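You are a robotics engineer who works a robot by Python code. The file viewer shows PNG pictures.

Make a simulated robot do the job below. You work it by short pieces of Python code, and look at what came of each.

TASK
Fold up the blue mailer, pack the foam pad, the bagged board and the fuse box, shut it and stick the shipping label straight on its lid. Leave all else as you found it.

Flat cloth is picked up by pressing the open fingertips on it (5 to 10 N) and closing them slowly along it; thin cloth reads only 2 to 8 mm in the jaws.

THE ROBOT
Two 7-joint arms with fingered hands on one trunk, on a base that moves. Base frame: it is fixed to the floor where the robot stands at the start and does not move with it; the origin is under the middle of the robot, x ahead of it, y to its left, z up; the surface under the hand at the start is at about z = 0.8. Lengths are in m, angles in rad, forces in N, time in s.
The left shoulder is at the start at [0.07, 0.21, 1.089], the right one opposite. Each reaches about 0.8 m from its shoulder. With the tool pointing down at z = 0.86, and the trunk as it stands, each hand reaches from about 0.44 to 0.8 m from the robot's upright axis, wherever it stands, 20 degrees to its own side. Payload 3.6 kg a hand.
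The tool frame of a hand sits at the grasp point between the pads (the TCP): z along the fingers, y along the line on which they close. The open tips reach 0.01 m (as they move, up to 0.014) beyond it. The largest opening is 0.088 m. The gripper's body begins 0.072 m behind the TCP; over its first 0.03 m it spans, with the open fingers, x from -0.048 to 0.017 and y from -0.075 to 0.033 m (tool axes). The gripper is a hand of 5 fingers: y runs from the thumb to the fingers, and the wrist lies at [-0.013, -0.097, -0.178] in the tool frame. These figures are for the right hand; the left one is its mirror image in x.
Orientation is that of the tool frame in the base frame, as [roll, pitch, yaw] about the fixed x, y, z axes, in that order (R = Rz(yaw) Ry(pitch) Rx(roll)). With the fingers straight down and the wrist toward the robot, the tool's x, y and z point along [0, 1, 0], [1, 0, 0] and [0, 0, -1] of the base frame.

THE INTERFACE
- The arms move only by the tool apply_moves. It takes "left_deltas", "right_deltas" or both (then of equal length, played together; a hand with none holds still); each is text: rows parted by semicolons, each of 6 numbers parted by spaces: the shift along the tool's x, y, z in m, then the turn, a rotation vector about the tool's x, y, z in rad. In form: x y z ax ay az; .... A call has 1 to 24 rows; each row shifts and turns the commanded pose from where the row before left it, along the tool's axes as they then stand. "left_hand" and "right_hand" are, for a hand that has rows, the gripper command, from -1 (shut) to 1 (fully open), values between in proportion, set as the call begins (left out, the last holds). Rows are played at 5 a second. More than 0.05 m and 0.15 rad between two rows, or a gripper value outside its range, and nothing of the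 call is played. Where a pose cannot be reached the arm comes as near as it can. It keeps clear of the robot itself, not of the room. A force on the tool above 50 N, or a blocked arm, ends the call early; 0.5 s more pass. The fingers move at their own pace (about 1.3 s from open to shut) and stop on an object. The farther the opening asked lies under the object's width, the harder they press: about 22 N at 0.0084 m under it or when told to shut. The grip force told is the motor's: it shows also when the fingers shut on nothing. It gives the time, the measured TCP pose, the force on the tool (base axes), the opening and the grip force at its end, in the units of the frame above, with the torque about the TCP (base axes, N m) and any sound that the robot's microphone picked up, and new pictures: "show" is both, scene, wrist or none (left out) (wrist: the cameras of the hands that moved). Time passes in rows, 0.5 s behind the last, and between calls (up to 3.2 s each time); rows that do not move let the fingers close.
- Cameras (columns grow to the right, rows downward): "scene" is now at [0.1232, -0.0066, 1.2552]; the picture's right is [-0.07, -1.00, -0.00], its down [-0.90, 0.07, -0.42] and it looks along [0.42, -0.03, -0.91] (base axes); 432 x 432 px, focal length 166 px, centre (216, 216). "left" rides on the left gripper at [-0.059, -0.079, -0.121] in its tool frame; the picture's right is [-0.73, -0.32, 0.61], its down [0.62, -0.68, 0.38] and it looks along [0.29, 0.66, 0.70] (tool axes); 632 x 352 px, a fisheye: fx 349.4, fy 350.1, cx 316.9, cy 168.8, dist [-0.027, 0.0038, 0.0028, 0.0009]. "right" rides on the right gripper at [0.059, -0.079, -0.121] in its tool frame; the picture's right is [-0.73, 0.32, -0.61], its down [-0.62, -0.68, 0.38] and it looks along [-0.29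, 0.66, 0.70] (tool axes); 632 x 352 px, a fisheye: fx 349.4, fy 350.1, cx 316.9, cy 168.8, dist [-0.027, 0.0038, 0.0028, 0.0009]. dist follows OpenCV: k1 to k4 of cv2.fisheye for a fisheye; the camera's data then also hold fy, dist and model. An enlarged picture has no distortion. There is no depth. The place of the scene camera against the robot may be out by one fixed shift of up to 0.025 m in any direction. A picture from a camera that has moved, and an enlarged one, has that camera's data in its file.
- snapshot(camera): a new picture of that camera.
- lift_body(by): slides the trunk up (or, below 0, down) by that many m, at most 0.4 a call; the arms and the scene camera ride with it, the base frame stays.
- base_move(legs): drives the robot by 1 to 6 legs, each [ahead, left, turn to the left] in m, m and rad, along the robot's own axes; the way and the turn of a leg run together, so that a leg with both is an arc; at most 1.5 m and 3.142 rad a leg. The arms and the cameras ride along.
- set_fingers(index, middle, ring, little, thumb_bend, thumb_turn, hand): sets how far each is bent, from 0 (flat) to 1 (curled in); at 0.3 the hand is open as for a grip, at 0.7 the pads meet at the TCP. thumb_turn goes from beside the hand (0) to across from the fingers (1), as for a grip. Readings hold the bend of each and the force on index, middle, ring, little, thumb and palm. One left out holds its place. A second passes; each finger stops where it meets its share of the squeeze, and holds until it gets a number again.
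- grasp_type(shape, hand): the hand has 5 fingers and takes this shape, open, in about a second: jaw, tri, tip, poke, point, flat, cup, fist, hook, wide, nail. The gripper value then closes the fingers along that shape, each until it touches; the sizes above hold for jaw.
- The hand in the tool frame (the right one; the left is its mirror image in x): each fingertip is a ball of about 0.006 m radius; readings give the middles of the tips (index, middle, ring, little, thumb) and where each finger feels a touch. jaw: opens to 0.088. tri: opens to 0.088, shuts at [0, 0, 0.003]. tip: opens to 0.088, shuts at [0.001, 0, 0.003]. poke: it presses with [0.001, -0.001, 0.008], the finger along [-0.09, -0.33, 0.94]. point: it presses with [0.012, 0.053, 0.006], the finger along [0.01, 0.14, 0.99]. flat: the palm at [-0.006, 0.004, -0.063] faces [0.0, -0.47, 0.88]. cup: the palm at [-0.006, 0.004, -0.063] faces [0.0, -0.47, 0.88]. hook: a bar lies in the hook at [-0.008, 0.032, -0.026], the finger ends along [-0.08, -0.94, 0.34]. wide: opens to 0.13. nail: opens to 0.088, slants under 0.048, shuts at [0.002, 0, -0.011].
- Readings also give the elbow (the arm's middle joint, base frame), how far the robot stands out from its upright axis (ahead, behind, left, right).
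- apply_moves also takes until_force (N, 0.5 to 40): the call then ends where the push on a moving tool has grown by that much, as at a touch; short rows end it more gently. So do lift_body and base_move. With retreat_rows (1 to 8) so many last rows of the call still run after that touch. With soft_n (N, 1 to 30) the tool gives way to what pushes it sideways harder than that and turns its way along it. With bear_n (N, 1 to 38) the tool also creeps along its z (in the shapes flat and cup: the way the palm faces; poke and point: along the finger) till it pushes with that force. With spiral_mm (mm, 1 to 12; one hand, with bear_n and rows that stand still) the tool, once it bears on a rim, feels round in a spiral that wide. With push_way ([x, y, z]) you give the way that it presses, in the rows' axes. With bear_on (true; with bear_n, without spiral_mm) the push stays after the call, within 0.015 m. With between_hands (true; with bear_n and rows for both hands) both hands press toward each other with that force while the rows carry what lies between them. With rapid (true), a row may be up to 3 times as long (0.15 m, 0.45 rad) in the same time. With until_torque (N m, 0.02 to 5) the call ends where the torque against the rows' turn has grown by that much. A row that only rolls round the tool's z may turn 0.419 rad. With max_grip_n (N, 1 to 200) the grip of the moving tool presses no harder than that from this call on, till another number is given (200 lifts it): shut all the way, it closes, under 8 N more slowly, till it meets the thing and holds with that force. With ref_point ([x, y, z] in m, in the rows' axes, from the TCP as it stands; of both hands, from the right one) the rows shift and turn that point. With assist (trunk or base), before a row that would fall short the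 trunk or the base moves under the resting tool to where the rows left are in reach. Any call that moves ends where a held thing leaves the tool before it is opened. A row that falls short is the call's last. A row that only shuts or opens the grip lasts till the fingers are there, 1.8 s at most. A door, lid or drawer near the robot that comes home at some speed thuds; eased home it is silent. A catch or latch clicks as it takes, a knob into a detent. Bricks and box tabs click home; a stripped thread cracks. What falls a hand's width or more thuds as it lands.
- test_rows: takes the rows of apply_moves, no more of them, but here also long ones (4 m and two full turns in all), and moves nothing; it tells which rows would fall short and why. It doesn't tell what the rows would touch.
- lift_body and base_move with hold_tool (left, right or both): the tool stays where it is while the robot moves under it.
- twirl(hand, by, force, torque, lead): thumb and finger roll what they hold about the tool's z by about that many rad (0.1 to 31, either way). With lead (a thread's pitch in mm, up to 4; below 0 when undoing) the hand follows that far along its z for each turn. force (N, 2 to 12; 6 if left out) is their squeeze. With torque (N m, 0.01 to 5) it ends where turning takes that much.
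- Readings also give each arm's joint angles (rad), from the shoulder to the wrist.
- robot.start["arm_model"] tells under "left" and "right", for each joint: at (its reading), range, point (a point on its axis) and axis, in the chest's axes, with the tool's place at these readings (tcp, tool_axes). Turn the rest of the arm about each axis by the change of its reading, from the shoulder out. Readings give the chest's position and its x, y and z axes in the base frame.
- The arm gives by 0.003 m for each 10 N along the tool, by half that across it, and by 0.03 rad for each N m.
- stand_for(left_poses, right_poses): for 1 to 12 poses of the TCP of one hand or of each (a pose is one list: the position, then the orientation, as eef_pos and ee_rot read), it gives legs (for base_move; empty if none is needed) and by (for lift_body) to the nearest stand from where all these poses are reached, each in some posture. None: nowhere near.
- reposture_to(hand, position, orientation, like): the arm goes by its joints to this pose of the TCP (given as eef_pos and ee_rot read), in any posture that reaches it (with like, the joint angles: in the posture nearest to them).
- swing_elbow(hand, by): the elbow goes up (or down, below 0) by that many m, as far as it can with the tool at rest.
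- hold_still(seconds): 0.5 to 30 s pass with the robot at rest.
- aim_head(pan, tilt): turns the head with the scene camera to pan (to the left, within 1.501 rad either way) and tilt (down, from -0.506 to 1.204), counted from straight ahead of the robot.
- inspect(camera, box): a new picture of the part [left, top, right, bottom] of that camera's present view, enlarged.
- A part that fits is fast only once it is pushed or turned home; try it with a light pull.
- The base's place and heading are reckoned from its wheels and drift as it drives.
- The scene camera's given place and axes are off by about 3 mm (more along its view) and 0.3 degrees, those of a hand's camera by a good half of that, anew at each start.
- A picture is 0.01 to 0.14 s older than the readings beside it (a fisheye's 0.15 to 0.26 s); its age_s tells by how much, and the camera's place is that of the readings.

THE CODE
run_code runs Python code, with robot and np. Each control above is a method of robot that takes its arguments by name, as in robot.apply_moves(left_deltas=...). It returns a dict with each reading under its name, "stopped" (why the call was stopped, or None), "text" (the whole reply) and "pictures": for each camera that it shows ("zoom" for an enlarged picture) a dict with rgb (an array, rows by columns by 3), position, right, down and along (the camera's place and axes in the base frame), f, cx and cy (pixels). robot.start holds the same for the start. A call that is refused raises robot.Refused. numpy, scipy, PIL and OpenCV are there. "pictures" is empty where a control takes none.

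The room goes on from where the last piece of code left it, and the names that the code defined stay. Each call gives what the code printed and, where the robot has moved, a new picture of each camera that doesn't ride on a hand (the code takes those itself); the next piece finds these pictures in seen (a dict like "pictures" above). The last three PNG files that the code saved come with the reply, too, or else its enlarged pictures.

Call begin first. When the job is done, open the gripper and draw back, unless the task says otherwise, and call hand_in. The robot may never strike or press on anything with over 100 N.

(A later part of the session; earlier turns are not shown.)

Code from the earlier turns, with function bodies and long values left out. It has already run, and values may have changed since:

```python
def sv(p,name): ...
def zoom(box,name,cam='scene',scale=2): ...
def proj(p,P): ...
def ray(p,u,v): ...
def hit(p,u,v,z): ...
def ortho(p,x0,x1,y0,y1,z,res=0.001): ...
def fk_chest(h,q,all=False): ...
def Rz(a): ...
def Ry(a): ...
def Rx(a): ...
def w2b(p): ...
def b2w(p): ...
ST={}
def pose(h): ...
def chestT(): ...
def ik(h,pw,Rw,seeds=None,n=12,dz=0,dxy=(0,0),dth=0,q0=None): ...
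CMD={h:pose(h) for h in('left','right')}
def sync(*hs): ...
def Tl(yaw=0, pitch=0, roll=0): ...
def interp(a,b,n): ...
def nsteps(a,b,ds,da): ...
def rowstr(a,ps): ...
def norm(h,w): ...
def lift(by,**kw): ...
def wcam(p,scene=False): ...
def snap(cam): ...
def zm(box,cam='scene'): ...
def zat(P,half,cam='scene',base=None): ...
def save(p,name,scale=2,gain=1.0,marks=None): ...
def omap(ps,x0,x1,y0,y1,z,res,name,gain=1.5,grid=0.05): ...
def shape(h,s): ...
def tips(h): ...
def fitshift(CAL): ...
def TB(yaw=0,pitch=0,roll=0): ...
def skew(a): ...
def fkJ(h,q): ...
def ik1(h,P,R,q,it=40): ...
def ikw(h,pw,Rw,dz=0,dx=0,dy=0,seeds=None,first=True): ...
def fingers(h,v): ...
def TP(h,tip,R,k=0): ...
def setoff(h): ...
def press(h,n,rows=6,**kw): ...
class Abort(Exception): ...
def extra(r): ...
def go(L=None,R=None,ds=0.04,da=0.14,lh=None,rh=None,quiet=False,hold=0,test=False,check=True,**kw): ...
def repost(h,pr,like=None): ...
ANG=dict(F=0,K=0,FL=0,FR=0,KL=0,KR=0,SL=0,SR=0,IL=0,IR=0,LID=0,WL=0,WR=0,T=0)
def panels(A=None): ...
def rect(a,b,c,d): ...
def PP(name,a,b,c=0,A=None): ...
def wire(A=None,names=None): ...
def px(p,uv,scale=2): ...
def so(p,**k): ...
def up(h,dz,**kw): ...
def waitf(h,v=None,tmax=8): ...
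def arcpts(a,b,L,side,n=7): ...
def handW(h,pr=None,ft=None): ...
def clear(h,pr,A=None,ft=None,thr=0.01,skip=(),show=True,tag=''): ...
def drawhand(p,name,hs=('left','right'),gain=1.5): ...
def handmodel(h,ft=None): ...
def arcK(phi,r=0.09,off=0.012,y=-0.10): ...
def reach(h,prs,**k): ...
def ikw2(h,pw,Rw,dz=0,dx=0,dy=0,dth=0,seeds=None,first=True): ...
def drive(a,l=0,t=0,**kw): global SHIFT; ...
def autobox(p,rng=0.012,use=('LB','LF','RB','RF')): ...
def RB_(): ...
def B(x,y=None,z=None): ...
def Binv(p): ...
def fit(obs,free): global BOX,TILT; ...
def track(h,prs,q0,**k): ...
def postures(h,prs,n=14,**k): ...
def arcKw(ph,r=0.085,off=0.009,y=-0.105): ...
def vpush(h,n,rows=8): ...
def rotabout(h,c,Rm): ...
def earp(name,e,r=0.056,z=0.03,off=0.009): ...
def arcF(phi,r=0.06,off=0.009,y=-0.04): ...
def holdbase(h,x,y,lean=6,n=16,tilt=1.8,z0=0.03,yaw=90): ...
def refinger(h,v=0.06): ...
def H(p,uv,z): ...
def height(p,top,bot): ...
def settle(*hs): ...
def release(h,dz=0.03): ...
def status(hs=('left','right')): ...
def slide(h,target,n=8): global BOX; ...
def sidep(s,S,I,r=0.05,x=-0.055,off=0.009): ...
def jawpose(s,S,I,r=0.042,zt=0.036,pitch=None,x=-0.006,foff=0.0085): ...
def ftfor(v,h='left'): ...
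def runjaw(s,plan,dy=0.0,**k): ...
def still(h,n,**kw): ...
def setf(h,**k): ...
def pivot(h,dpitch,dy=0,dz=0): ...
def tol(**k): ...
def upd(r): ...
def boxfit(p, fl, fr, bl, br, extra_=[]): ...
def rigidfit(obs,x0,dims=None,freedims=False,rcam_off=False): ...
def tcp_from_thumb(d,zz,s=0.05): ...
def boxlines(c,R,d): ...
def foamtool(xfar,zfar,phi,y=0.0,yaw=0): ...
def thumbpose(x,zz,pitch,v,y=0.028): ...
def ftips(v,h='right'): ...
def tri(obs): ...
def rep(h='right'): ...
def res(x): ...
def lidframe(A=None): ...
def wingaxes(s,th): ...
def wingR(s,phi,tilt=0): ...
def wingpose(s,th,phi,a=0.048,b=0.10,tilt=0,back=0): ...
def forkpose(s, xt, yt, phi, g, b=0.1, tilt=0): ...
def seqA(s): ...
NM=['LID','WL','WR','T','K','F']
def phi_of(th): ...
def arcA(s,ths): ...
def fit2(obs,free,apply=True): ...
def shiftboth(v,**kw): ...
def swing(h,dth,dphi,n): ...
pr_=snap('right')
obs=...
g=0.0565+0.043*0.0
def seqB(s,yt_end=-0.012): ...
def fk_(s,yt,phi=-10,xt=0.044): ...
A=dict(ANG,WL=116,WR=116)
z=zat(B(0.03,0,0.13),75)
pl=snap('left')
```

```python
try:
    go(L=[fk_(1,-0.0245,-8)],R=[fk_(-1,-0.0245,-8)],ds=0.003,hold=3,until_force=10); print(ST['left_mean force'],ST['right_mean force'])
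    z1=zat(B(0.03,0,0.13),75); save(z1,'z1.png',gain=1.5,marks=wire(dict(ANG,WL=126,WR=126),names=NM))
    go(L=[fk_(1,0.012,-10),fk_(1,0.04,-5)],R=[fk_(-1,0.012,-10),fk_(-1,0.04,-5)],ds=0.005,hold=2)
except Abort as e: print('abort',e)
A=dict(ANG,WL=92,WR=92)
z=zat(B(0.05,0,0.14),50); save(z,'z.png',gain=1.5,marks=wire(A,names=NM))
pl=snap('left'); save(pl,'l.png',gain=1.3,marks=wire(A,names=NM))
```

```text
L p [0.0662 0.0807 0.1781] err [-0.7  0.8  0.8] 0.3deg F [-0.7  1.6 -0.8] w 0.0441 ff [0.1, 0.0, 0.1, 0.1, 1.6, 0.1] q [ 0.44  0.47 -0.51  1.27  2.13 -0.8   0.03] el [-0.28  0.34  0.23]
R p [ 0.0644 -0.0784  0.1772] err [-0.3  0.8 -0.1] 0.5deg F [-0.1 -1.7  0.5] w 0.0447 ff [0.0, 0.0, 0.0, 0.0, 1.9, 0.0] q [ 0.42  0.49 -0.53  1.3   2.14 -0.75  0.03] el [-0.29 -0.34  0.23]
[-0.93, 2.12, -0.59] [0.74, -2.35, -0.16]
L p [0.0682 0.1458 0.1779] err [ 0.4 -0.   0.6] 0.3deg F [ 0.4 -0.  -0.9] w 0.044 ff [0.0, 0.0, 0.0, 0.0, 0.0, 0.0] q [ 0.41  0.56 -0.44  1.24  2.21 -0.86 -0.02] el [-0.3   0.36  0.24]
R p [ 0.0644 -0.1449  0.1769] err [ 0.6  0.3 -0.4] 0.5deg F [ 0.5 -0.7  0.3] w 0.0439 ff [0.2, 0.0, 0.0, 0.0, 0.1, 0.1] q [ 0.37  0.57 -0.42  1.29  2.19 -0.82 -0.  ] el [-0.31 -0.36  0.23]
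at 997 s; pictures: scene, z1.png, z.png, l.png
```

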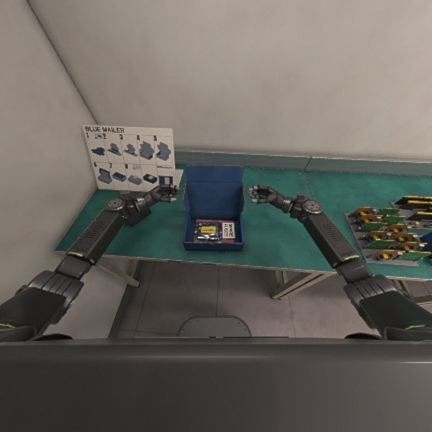

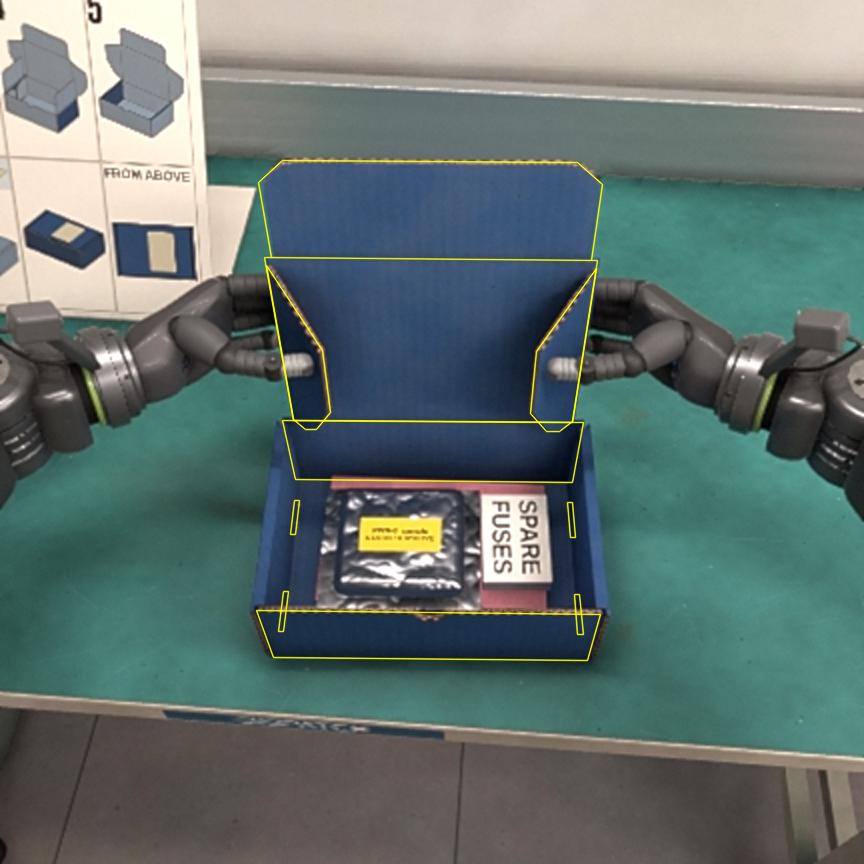

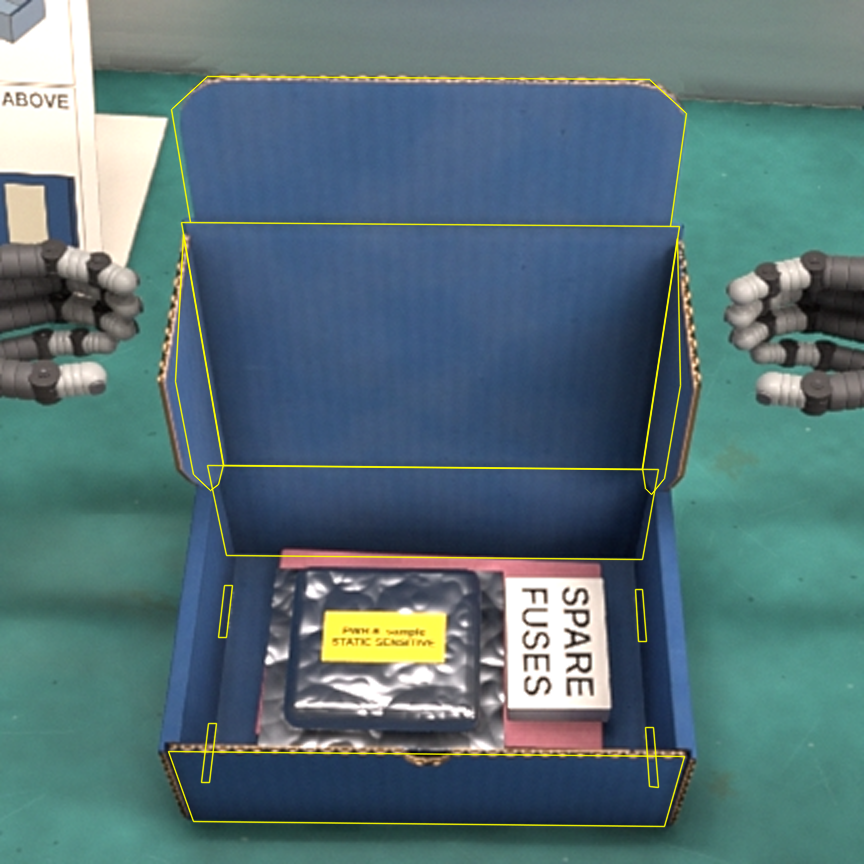

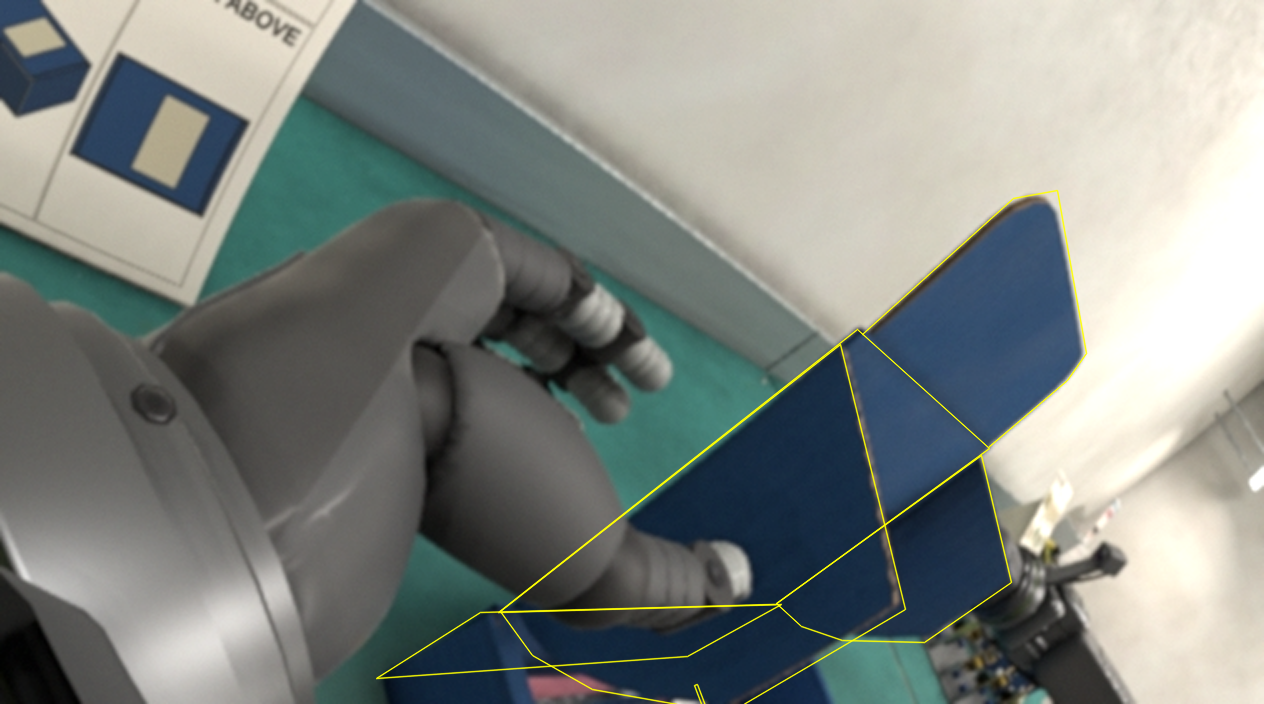

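```python
try:
    go(L=[fk_(1,0.012,-10),fk_(1,-0.015,-8)],R=[fk_(-1,0.012,-10),fk_(-1,-0.015,-8)],ds=0.006,quiet=True)
    go(L=[fk_(1,-0.031,-6,0.043)],R=[fk_(-1,-0.031,-6,0.043)],ds=0.003,hold=3,until_force=10); print(ST['left_mean force'],ST['right_mean force'])
    z1=zat(B(0.03,0,0.13),75); save(z1,'z1.png',gain=1.5,marks=wire(dict(ANG,WL=133,WR=133),names=NM))
    go(L=[fk_(1,0.012,-10),fk_(1,0.04,-5)],R=[fk_(-1,0.012,-10),fk_(-1,0.04,-5)],ds=0.005,hold=2)
except Abort as e: print('abort',e)
A=dict(ANG,WL=92,WR=92)
z=zat(B(0.05,0,0.14),50); save(z,'z.png',gain=1.5); save(z,'zw.png',gain=1.5,marks=wire(A,names=NM))
```

```text
L p [0.0675 0.0753 0.179 ] err [-0.3  1.   1.8] 0.6deg F [-0.8  2.2  0. ] w 0.044 ff [0.0, 0.0, 0.0, 0.0, 1.7, 0.0] q [ 0.43  0.47 -0.52  1.3   2.11 -0.74  0.05] el [-0.29  0.34  0.23]
R p [ 0.0647 -0.0736  0.1761] err [-1.1  0.1 -1.1] 0.6deg F [-0.3 -2.   0.1] w 0.0452 ff [0.0, 0.0, 0.0, 0.0, 1.7, 0.0] q [ 0.4   0.49 -0.54  1.34  2.12 -0.68  0.06] el [-0.29 -0.34  0.23]
[-0.59, 1.66, 0.87] [0.48, -2.02, -0.04]
L p [0.0686 0.1453 0.1796] err [ 0.8 -0.6  2.3] 0.5deg F [ 0.2 -0.3 -0.2] w 0.0433 ff [0.0, 0.0, 0.0, 0.1, 0.0, 0.0] q [ 0.41  0.56 -0.44  1.24  2.2  -0.86 -0.01] el [-0.3   0.36  0.24]
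R p [ 0.0628 -0.1441  0.1781] err [-1.1  1.1  0.8] 0.4deg F [ 0.1 -0.4  0.1] w 0.0443 ff [0.0, 0.0, 0.0, 0.1, 0.0, 0.0] q [ 0.37  0.56 -0.42  1.29  2.19 -0.82 -0.01] el [-0.31 -0.36  0.24]
at 1005 s; pictures: scene, z1.png, z.png, zw.png
```

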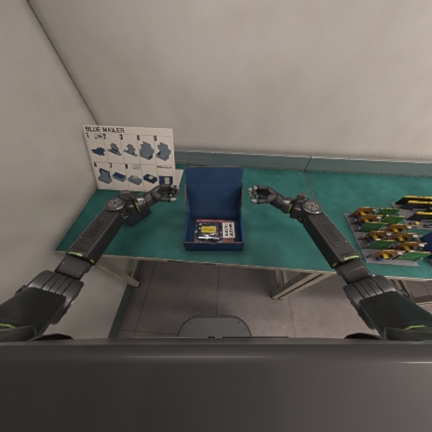

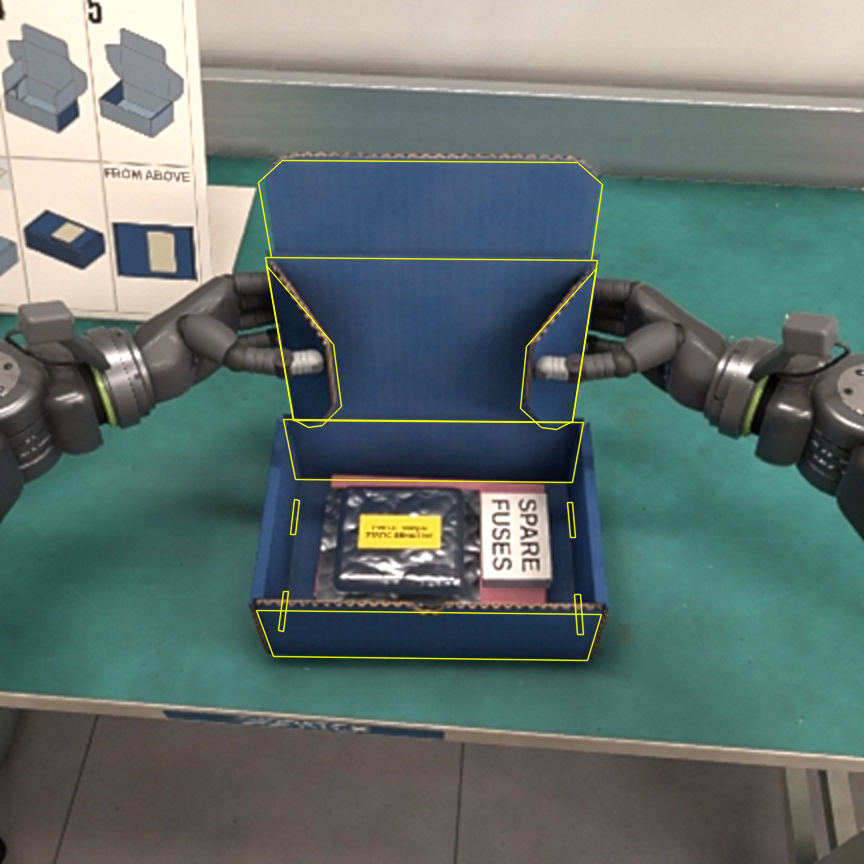

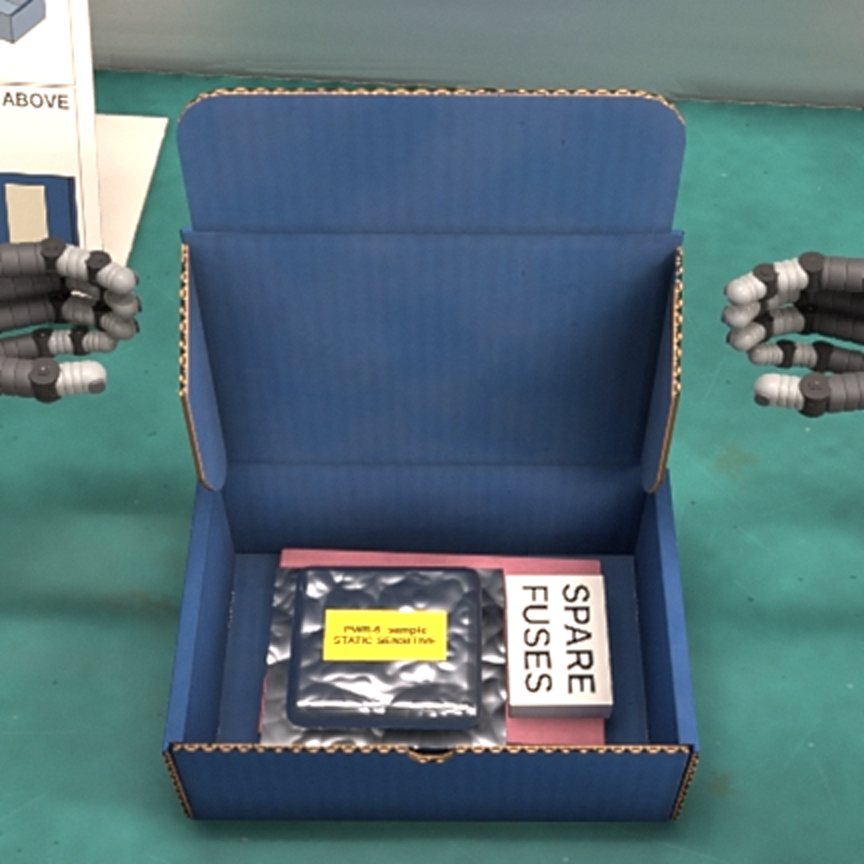

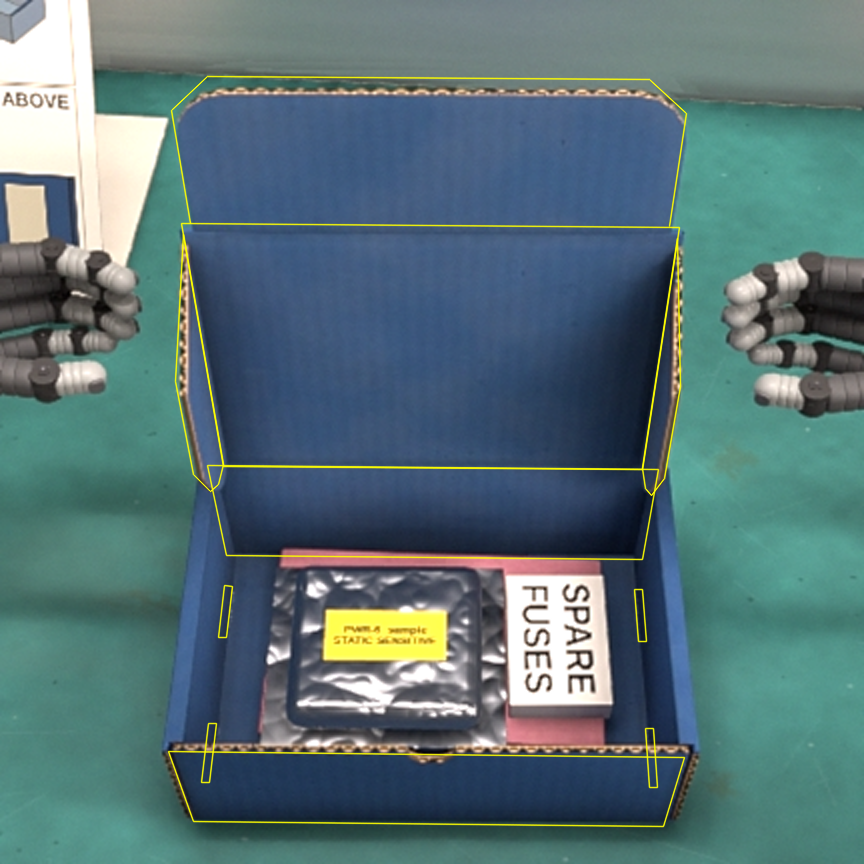

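```python
obs=[(z,'F',0.075,0.113,(168,747)),(z,'F',0.075,-0.113,(687,749)),(z,'LID',0.151,0.105,(182,230)),(z,'LID',0.151,-0.105,(682,231)),
(z,'WL',0.066,0.122,(184,393)),(z,'WR',0.066,0.122,(676,395)),(z,'T',0.07,0,(431,93)),(z,'LID',0,0.1,(232,463)),(z,'LID',0,-0.1,(636,466))]
fit2(obs,['x','y','yaw','LID','WL','WR','T'])
def flapaxes(th):
    o,u,v,nin=lidframe(); t=np.radians(th)
    return np.cos(t)*u+np.sin(t)*nin, -np.cos(t)*nin+np.sin(t)*u
def flappose(th,phi,a=0.05,y=0.0,back=0):
    o,u,v,nin=lidframe(); d,n=flapaxes(th); d2,n2=flapaxes(phi); R=np.column_stack([np.cross(n2,-d2),n2,-d2])
    return o+0.151*u+y*v+a*d-R[:,2]*(0.003+back),R
sq=[flappose(0,22,back=0.05),flappose(0,22),flappose(30,42),flappose(70,68),flappose(110,92)]
for dx in (0,-0.05):
  for dz in (0.05,0,-0.1,-0.2): print(dx,dz,reach('right',sq,dx=dx,dz=dz),reach('right',sq,dx=dx,dz=dz,dy=0.1))
for pr,th in zip(sq,(0,0,30,70,110)): print(pr[0].round(3),end=''); clear('right',pr,A=dict(ANG,T=th),thr=0.02)
pre=[forkpose(-1,0.044,0.10,0,g,tilt=3),(np.array([-0.02,-0.17,0.27]),Tl(45,50))]
go(R=pre+sq,test=True,ds=0.05,da=0.15)
```

```text
{'x': -0.0063, 'y': 0.0003, 'yaw': -0.011, 'LID': 0.3792, 'WL': 94.4002, 'WR': 93.9978, 'T': 2.1022} res [ 3. -0. -0.  2. -1. -0. -0.  2. -0. -1. -0.  0. -2. -0.  3. -1. -3. -1.]
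0 0.05 ##### #####
0 0 ##### #####
0 -0.1 ##### #####
0 -0.2 ##### #####
-0.05 0.05 ##### #####
-0.05 0 ##### #####
-0.05 -0.1 ##### #####
-0.05 -0.2 ##### #####
[ 0.066 -0.     0.327] r 
[ 0.083 -0.001  0.28 ] r T/littletip:15 T/ringtip:17 T/little:17 T/middletip:18 T/thumbtip:18 T/indextip:18
[ 0.057 -0.     0.274] r T/ringtip:19 T/littletip:19 T/little:20
[ 0.033 -0.     0.247] r 
[ 0.031 -0.     0.212] r T/thumbtip:18 T/middletip:18 T/indextip:18
TEST right hand would fall short: row 20, 21, 22, 23, 24 (row 20: joint 3, 6 at its end (1 is at the shoulder); short by 0.015 m and 0.192 rad; another posture of the arm reaches the last pose; with assist the robot looks for a place from which the rows are in reach)
at 1005 s; pictures: scene
```

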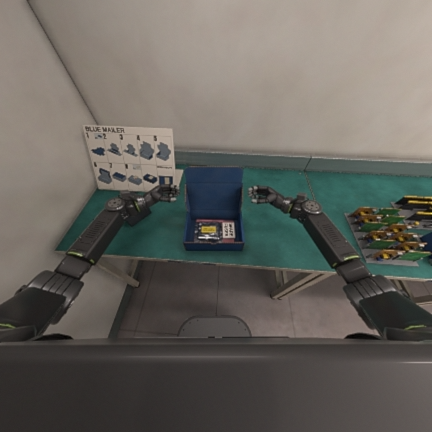

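```python
am=robot.start['arm_model']['right']
print([j['range'] for j in (am['joints'] if isinstance(am,dict) and 'joints' in am else am)] if not isinstance(am,dict) or 'joints' in am else am.keys())
np.set_printoptions(linewidth=200)
for dz in (0.12,0.05,0,-0.08):
    sols=ikw2('right',sq[2][0],sq[2][1],dz=dz,first=False)
    seen_=[]
    for q,J in sols:
        if any(np.abs(q-s).max()<0.5 for s in seen_): continue
        seen_.append(q)
        a=track('right',sq[2::-1],q,dz=dz); b=track('right',sq[2:],q,dz=dz)
        print(dz,q.round(2),'el',J[3].round(2),a[0],b[0])
```

```text
dict_keys(['at', 'range', 'point', 'axis', 'slides', 'tcp', 'tool_axes'])
0.12 [-0.03 -0.35 -0.33  1.74 -0.87 -0.54  0.52] el [-0.41 -0.09  0.31] [-0.0327 -0.3514 -0.3338  1.7369 -0.8711 -0.5433  0.5194] [-0.0327 -0.3514 -0.3338  1.7369 -0.8711 -0.5433  0.5194]
0.12 [ 0.78  0.36 -1.45  1.74 -0.52 -1.36  1.57] el [-0.22 -0.29  0.38] [ 0.7801  0.3584 -1.4491  1.7372 -0.5218 -1.3556  1.5717] [ 0.7801  0.3584 -1.4491  1.7372 -0.5218 -1.3556  1.5717]
Traceback (most recent call last):
  File "code170", line 11, in <module>
    print(dz,q.round(2),'el',J[3].round(2),a[0],b[0])
                                           ~^^^
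TypeError: 'NoneType' object is not subscriptable
at 1005 s; pictures: none, as the robot has not moved
```

```python
print(np.round(am['range'],2).tolist())
for dz in (0.12,0.05,0,-0.08):
    sols=ikw2('right',sq[2][0],sq[2][1],dz=dz,first=False)
    seen_=[]
    for q,J in sols:
        if any(np.abs(q-s).max()<0.5 for s in seen_): continue
        seen_.append(q)
        a=track('right',sq[2::-1],q,dz=dz); b=track('right',sq[2:],q,dz=dz)
        print(dz,q.round(2),'el',J[3].round(2),'start',None if a is None else a[-1].round(2),'end',None if b is None else b[-1].round(2))
```

```text
[[-1.15, 2.97], [-0.4, 2.57], [-2.57, 2.57], [0.03, 2.51], [-2.86, 2.86], [-1.41, 1.41], [-3.0, 3.0]]
0.12 [-0.03 -0.35 -0.33  1.74 -0.87 -0.54  0.52] el [-0.41 -0.09  0.31] start [ 0.25 -0.35 -0.36  1.81 -0.54 -1.21  0.27] end [ 0.24 -0.21 -0.49  0.65 -2.75 -1.36  2.67]
0.12 [ 0.78  0.36 -1.45  1.74 -0.52 -1.36  1.57] el [-0.22 -0.29  0.38] start [ 1.5   0.33 -1.91  1.81  0.39 -1.35  1.83] end [ 0.23 -0.21 -0.48  0.64 -2.77 -1.36  2.67]
0.05 [ 0.13 -0.17 -0.53  1.9  -0.74 -0.91  0.57] el [-0.36 -0.14  0.23] start None end [ 0.19  0.02 -0.81  1.17 -2.33 -1.17  2.33]
0.05 [ 0.62  0.3  -1.11  1.9  -0.53 -1.34  1.2 ] el [-0.24 -0.27  0.29] start None end [ 0.38  0.14 -1.18  1.17 -1.95 -1.36  2.2 ]
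0 [ 0.32 -0.04 -0.66  1.98 -0.64 -1.18  0.65] el [-0.31 -0.18  0.19] start None end [ 0.23  0.13 -0.92  1.41 -2.11 -1.11  2.12]
-0.08 [ 0.45 -0.15 -0.61  2.06 -0.57 -1.36  0.46] el [-0.27 -0.15  0.13] start None end [ 0.22  0.14 -0.85  1.7  -1.99 -0.93  1.88]
-0.08 [ 2.31 -0.04 -2.45  2.06  0.61 -1.28  2.54] el [-0.19 -0.18  0.58] start [ 2.5   0.07 -2.4   1.88  1.19 -0.82  1.99] end None
at 1005 s; pictures: none, as the robot has not moved
```

```python
go(L=[forkpose(1,0.07,0.11,20,g,tilt=3)],R=[forkpose(-1,0.07,0.11,20,g,tilt=3)],ds=0.02,da=0.1)
lift(0.10); sync('left','right'); status()
sq=[flappose(0,28,back=0.04),flappose(0,28),flappose(30,44),flappose(70,66),flappose(110,88)]
pre=[(np.array([-0.02,-0.12,0.31]),Tl(20,60)),(np.array([0.03,-0.02,0.335]),Tl(0,40))]
for pr in pre: clear('right',pr,thr=0.03)
go(R=pre+sq,test=True,ds=0.05,da=0.15)
```

```text
L p [0.0376 0.2255 0.1804] err [ 0.3 -1.8  2.2] 0.3deg F [0.6 0.6 0.1] w 0.0437 ff [0.1, 0.0, 0.0, 0.1, 0.0, 0.1] q [-0.01  0.67 -0.18  1.64  2.19 -0.4   0.  ] el [-0.4   0.4   0.23]
R p [ 0.0324 -0.2253  0.1773] err [ 0.1  2.3 -0.9] 0.4deg F [-1.2  0.7  0.2] w 0.0443 ff [0.0, 0.0, 0.0, 0.0, 0.1, 0.0] q [-0.04  0.68 -0.18  1.66  2.21 -0.37 -0.01] el [-0.41 -0.4   0.23]
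L p [0.0377 0.227  0.2803] err [0. 0. 0.] 0.0deg F [0.3 0.1 0.1] w 0.0437 ff [0.0, 0.0, 0.0, 0.0, 0.0, 0.0] q [-0.01  0.68 -0.2   1.64  2.23 -0.39 -0.03] el [-0.4   0.4   0.33]
R p [ 0.0315 -0.2262  0.2769] err [0. 0. 0.] 0.0deg F [-0.2 -0.  -0.2] w 0.0443 ff [0.0, 0.1, 0.1, 0.0, 0.0, 0.0] q [-0.04  0.68 -0.18  1.66  2.22 -0.37 -0.02] el [-0.41 -0.4   0.33]
 r 
 r 
TEST every row is in reach
at 1009 s; pictures: scene
```

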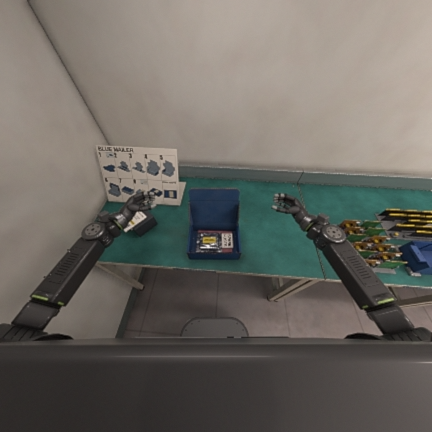

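```python
go(R=pre+sq[:1],ds=0.025,da=0.1,rh=0.0,hold=2)
go(R=sq[1:2],test=True); go(R=sq[1:],test=True)
pl=snap('left'); save(pl,'l.png',gain=1.3,marks=wire(names=NM)+list(tips('right')))
pr_=snap('right'); save(pr_,'r.png',gain=1.4,marks=wire(names=NM))
```

```text
R p [ 0.0677 -0.0013  0.3173] err [ 2.3 -0.8  1.6] 0.4deg F [ 0.5  0.6 -0.3] w 0.0442 ff [0.0, 0.0, 0.0, 0.0, 0.0, 0.0] q [ 0.49  0.1  -0.79  1.85  2.78  1.37 -2.34] el [-0.26 -0.22  0.31]
TEST every row is in reach
TEST every row is in reach
at 1016 s; pictures: scene, l.png, r.png
```

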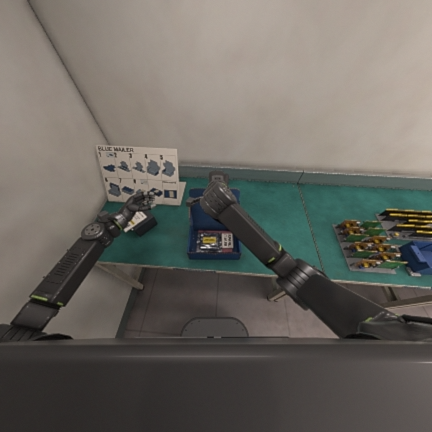

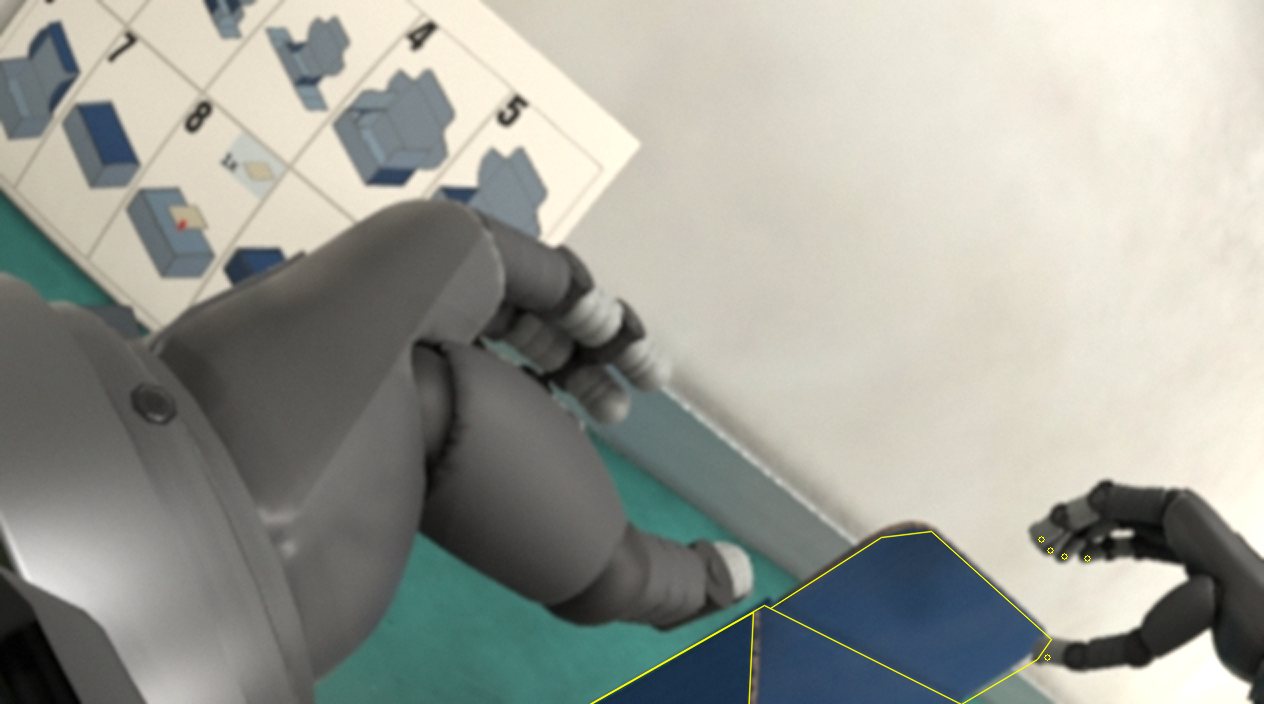

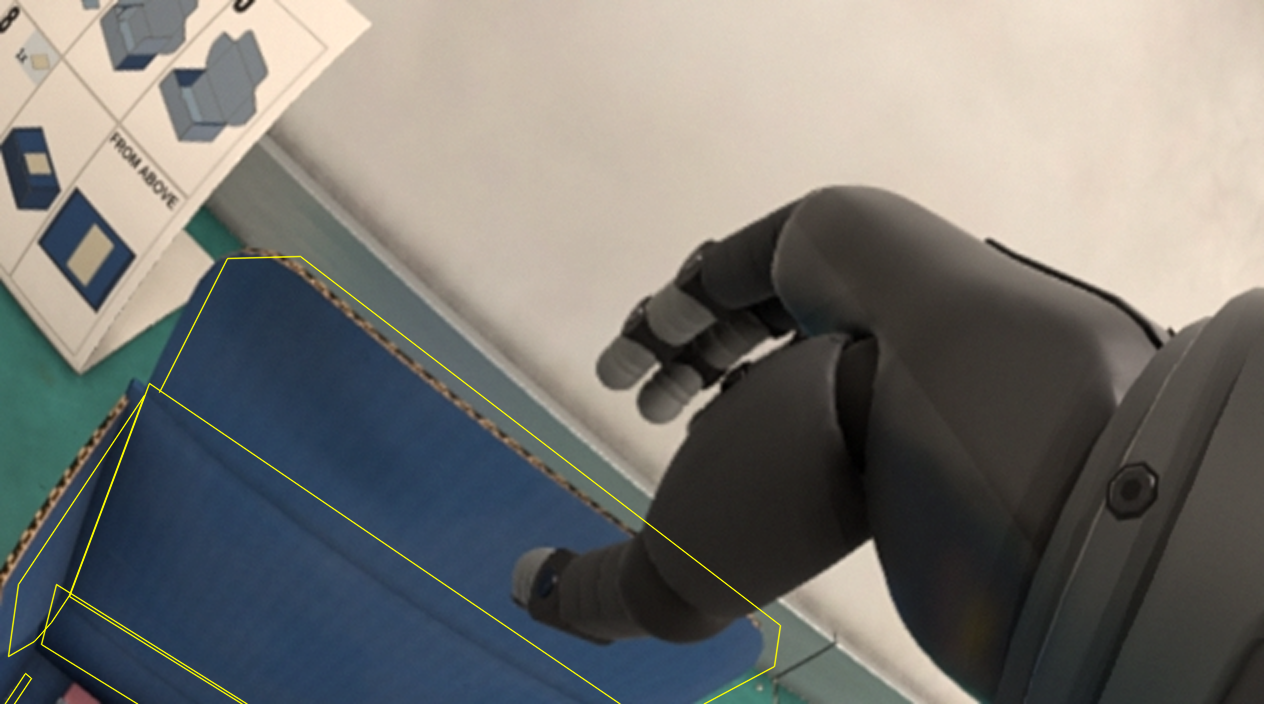

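```python
go(L=[forkpose(1,0.09,0.13,5,g,b=0.13,tilt=15)],ds=0.02,da=0.1)
go(R=sq[1:2],ds=0.008,hold=2,until_force=3)
go(R=[CMD['right']],rh=-1,hold=7,max_grip_n=16); rep()
phf=lambda t:np.interp(t,[0,30,70,110],[28,44,66,88])
try: go(R=[flappose(t,phf(t)) for t in np.arange(5,46,5)],hold=2,until_force=15)
except Abort as e: print('abort',e)
rep()
A=dict(ANG,T=45)
pl=snap('left'); save(pl,'l.png',gain=1.3,marks=wire(A,names=NM))
z=zat(B(0.03,0,0.13),60); save(z,'z.png',gain=1.5,marks=wire(A,names=NM))
```

```text
L p [0.019  0.2426 0.2098] err [-2.2  2.2  0.2] 0.3deg F [1.  0.4 0.9] w 0.0437 ff [0.1, 0.0, 0.1, 0.0, 0.0, 0.0] q [ 0.12  0.7  -0.26  1.34  2.18 -0.77 -0.21] el [-0.37  0.4   0.34]
R p [ 0.0823 -0.0001  0.2811] err [-0.2  0.5  1.5] 0.5deg F [0.  0.6 0.2] w 0.0442 ff [0.0, 0.0, 0.0, 0.0, 0.0, 0.0] q [ 0.48  0.11 -0.8   1.73  2.76  1.24 -2.28] el [-0.27 -0.22  0.31]
R p [ 0.0822 -0.0002  0.281 ] err [-0.4  0.5  1.4] 0.6deg F [-0.9 -0.4  0.8] w 0.0 ff [10.0, 1.2, 2.0, 1.4, 15.2, 0.0] q [ 0.48  0.11 -0.79  1.73  2.76  1.25 -2.28] el [-0.27 -0.22  0.31]
t 1023.1 w 0.0 gf 16.2 ff [10.0, 1.2, 2.0, 1.4, 15.2, 0.0] touch [[0.0068, 0.0019, -0.0139], [-0.0087, -0.0028, -0.0004], [-0.0229, -0.0028, -0.0014], [-0.0356, 0.0013, -0.011], [0.0003, -0.0062, 0.0027]] mF [-0.2, -0.24, 0.24]
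R p [0.0447 0.0005 0.2705] err [-0.8  0.8  4.7] 0.6deg F [-2.   0.8 10.1] w 0.0003 ff [10.2, 4.4, 4.5, 0.8, 15.2, 0.0] q [ 0.28  0.2  -0.93  1.75  2.1   1.   -1.84] el [-0.32 -0.25  0.28]
t 1025.5 w 0.0003 gf 15.9 ff [10.2, 4.4, 4.5, 0.8, 15.2, 0.0] touch [[0.003, -0.0008, 0.0014], [-0.0079, -0.0006, 0.0014], [-0.0231, -0.0021, -0.0003], [-0.0355, 0.0012, -0.0116], [-0.0001, -0.0053, 0.0029]] mF [-2.36, 0.84, 10.99]
at 1026 s; pictures: scene, l.png, z.png
```

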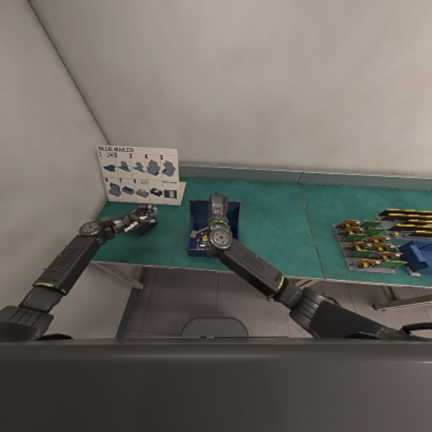

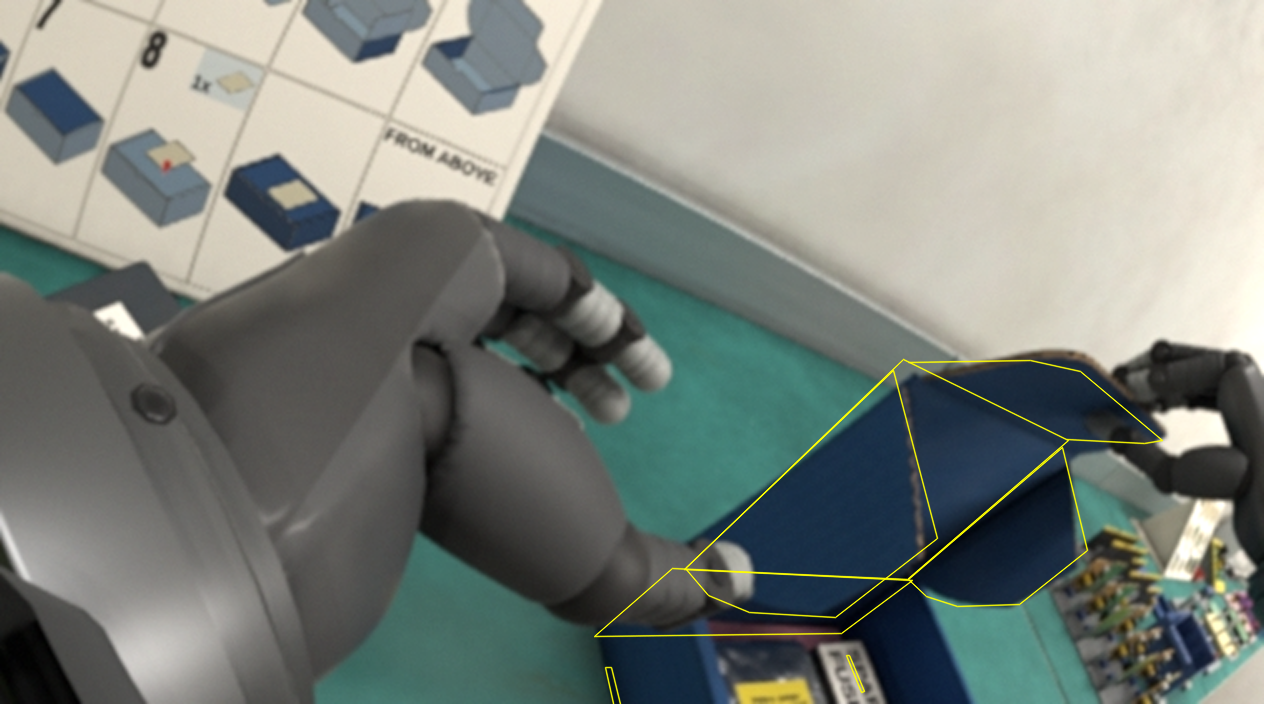

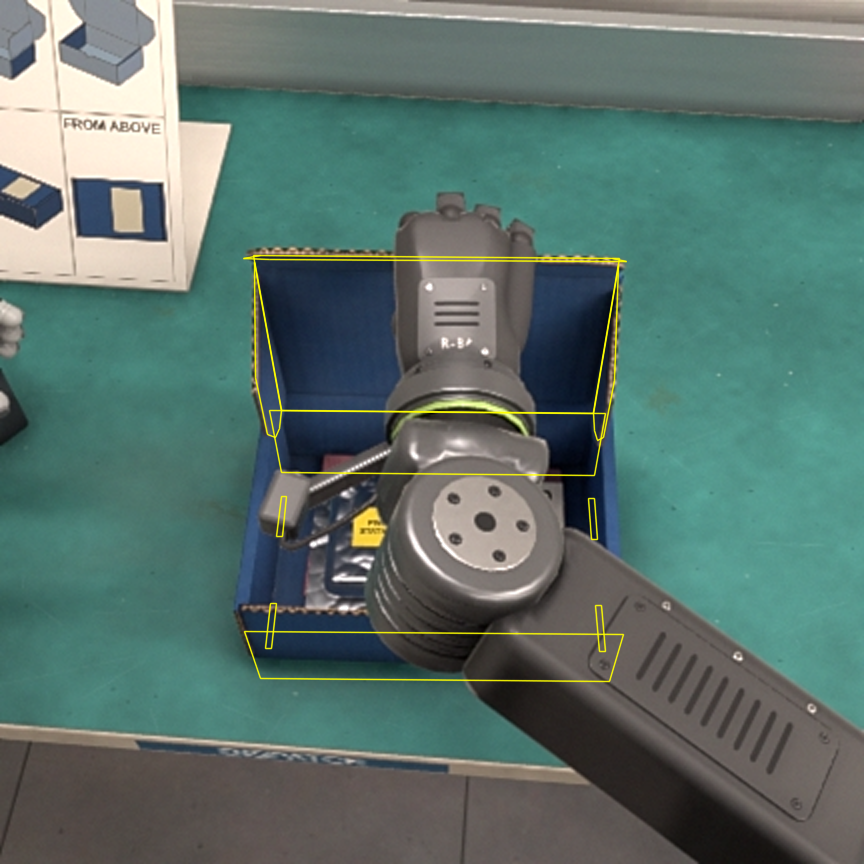

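```python
obs=[(z,'F',0.075,0.113,(243,608)),(z,'F',0,0.113,(258,660)),(z,'K',0,0.1,(286,456)),(z,'WL',0.066,0.122,(255,381)),(z,'WR',0.066,0.122,(617,385)),(z,'T',0.07,0.08,(285,251)),(z,'T',0.07,-0.08,(590,258)),
(pl,'LID',0.151,0.105,(912,378)),(pl,'WL',0.066,0.122,(922,556)),(pl,'WR',0.066,0.122,(1080,562)),(pl,'T',0.066,0.097,(1070,352))]
fit2(obs,['x','y','yaw','LID','T'])
save(pl,'l.png',gain=1.3,marks=wire(names=NM)); save(z,'z.png',gain=1.5,marks=wire(names=NM))
o,u,v,nin=lidframe(); C=o+0.151*u; P=pose('right')[0]+0.003*pose('right')[1][:,2]; D=P-C; print(np.hypot(D@u,D@nin),np.degrees(np.arctan2(D@nin,D@u)))
```

```text
{'x': 0.0063, 'y': 0.0003, 'yaw': -0.0116, 'LID': 7.3731, 'T': 31.3299} res [ 3.  3.  3. -1. 14.  1.  2.  7. -5.  6. -8.  1. -1. -3. -3. -8.  1. -1. -2. -1. -1.  2.]
0.05078095694641883 30.01748680393973
at 1026 s; pictures: l.png, z.png
```

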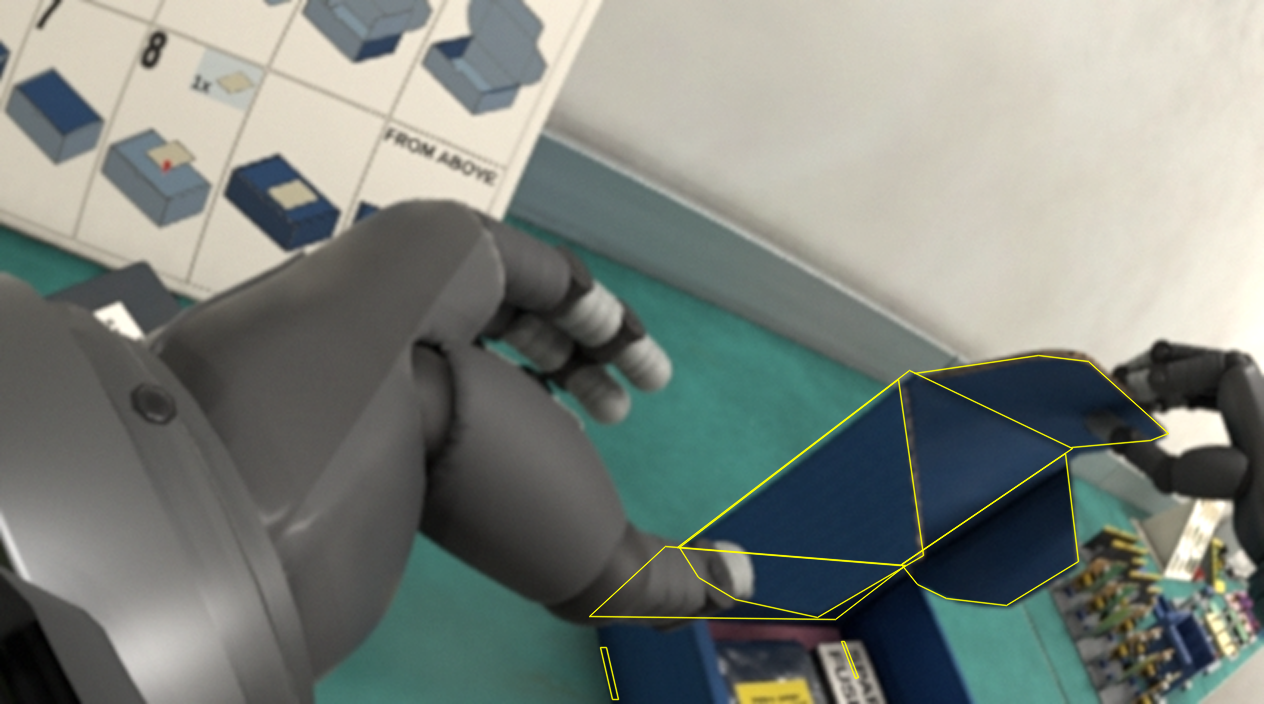

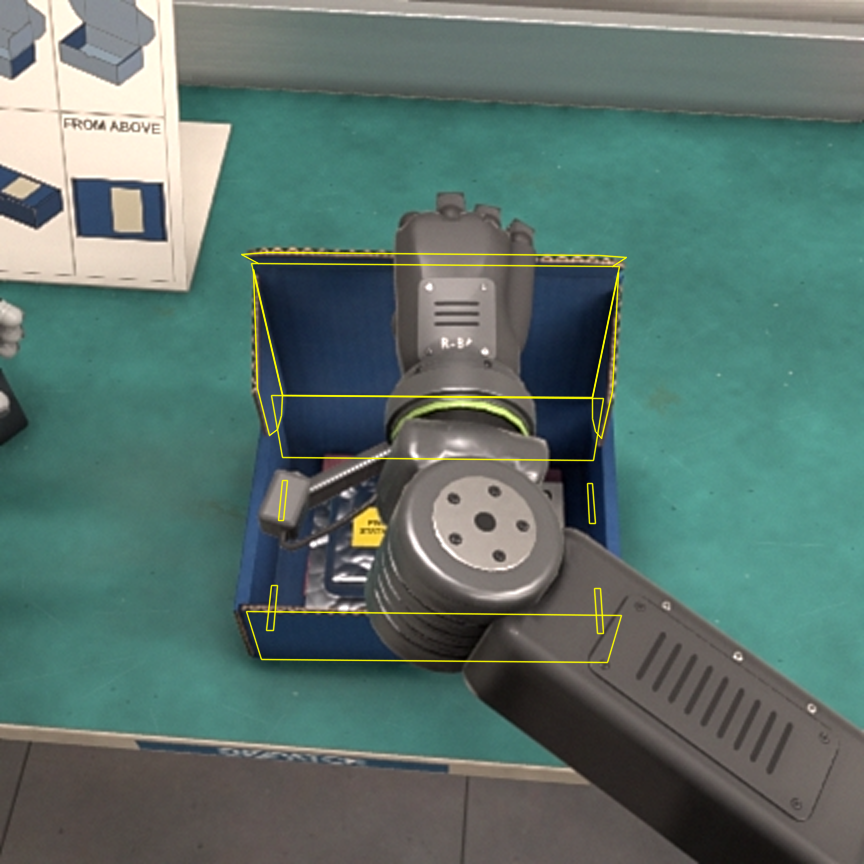

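```python
phf=lambda t:np.interp(t,[35,70,115],[46,64,86])
try: go(R=[flappose(t,phf(t),a=0.0505) for t in np.arange(40,86,5)],hold=2,until_force=12)
except Abort as e: print('abort',e)
rep()
A=dict(ANG,T=83)
pl=snap('left'); save(pl,'l.png',gain=1.3,marks=wire(A,names=NM))
z=zat(B(0.03,0,0.13),60); save(z,'z.png',gain=1.5,marks=wire(A,names=NM))
```

```text
R p [0.0217 0.0007 0.2281] err [-0.6  0.5  0.1] 0.6deg F [-1.6 -0.5  6.1] w 0.0 ff [13.8, 4.9, 3.2, 0.0, 15.4, 0.0] q [ 0.29  0.18 -1.13  1.32  1.34  1.2  -1.08] el [-0.33 -0.24  0.28]
t 1028.7 w 0.0 gf 15.9 ff [13.8, 4.9, 3.2, 0.0, 15.4, 0.0] touch [[0.0035, -0.0013, 0.0037], [-0.0085, -0.002, 0.0033], [-0.0247, -0.0028, -0.0005], None, [0.0001, -0.0046, 0.0009]] mF [-1.6, 1.3, 5.76]
at 1029 s; pictures: scene, l.png, z.png
```

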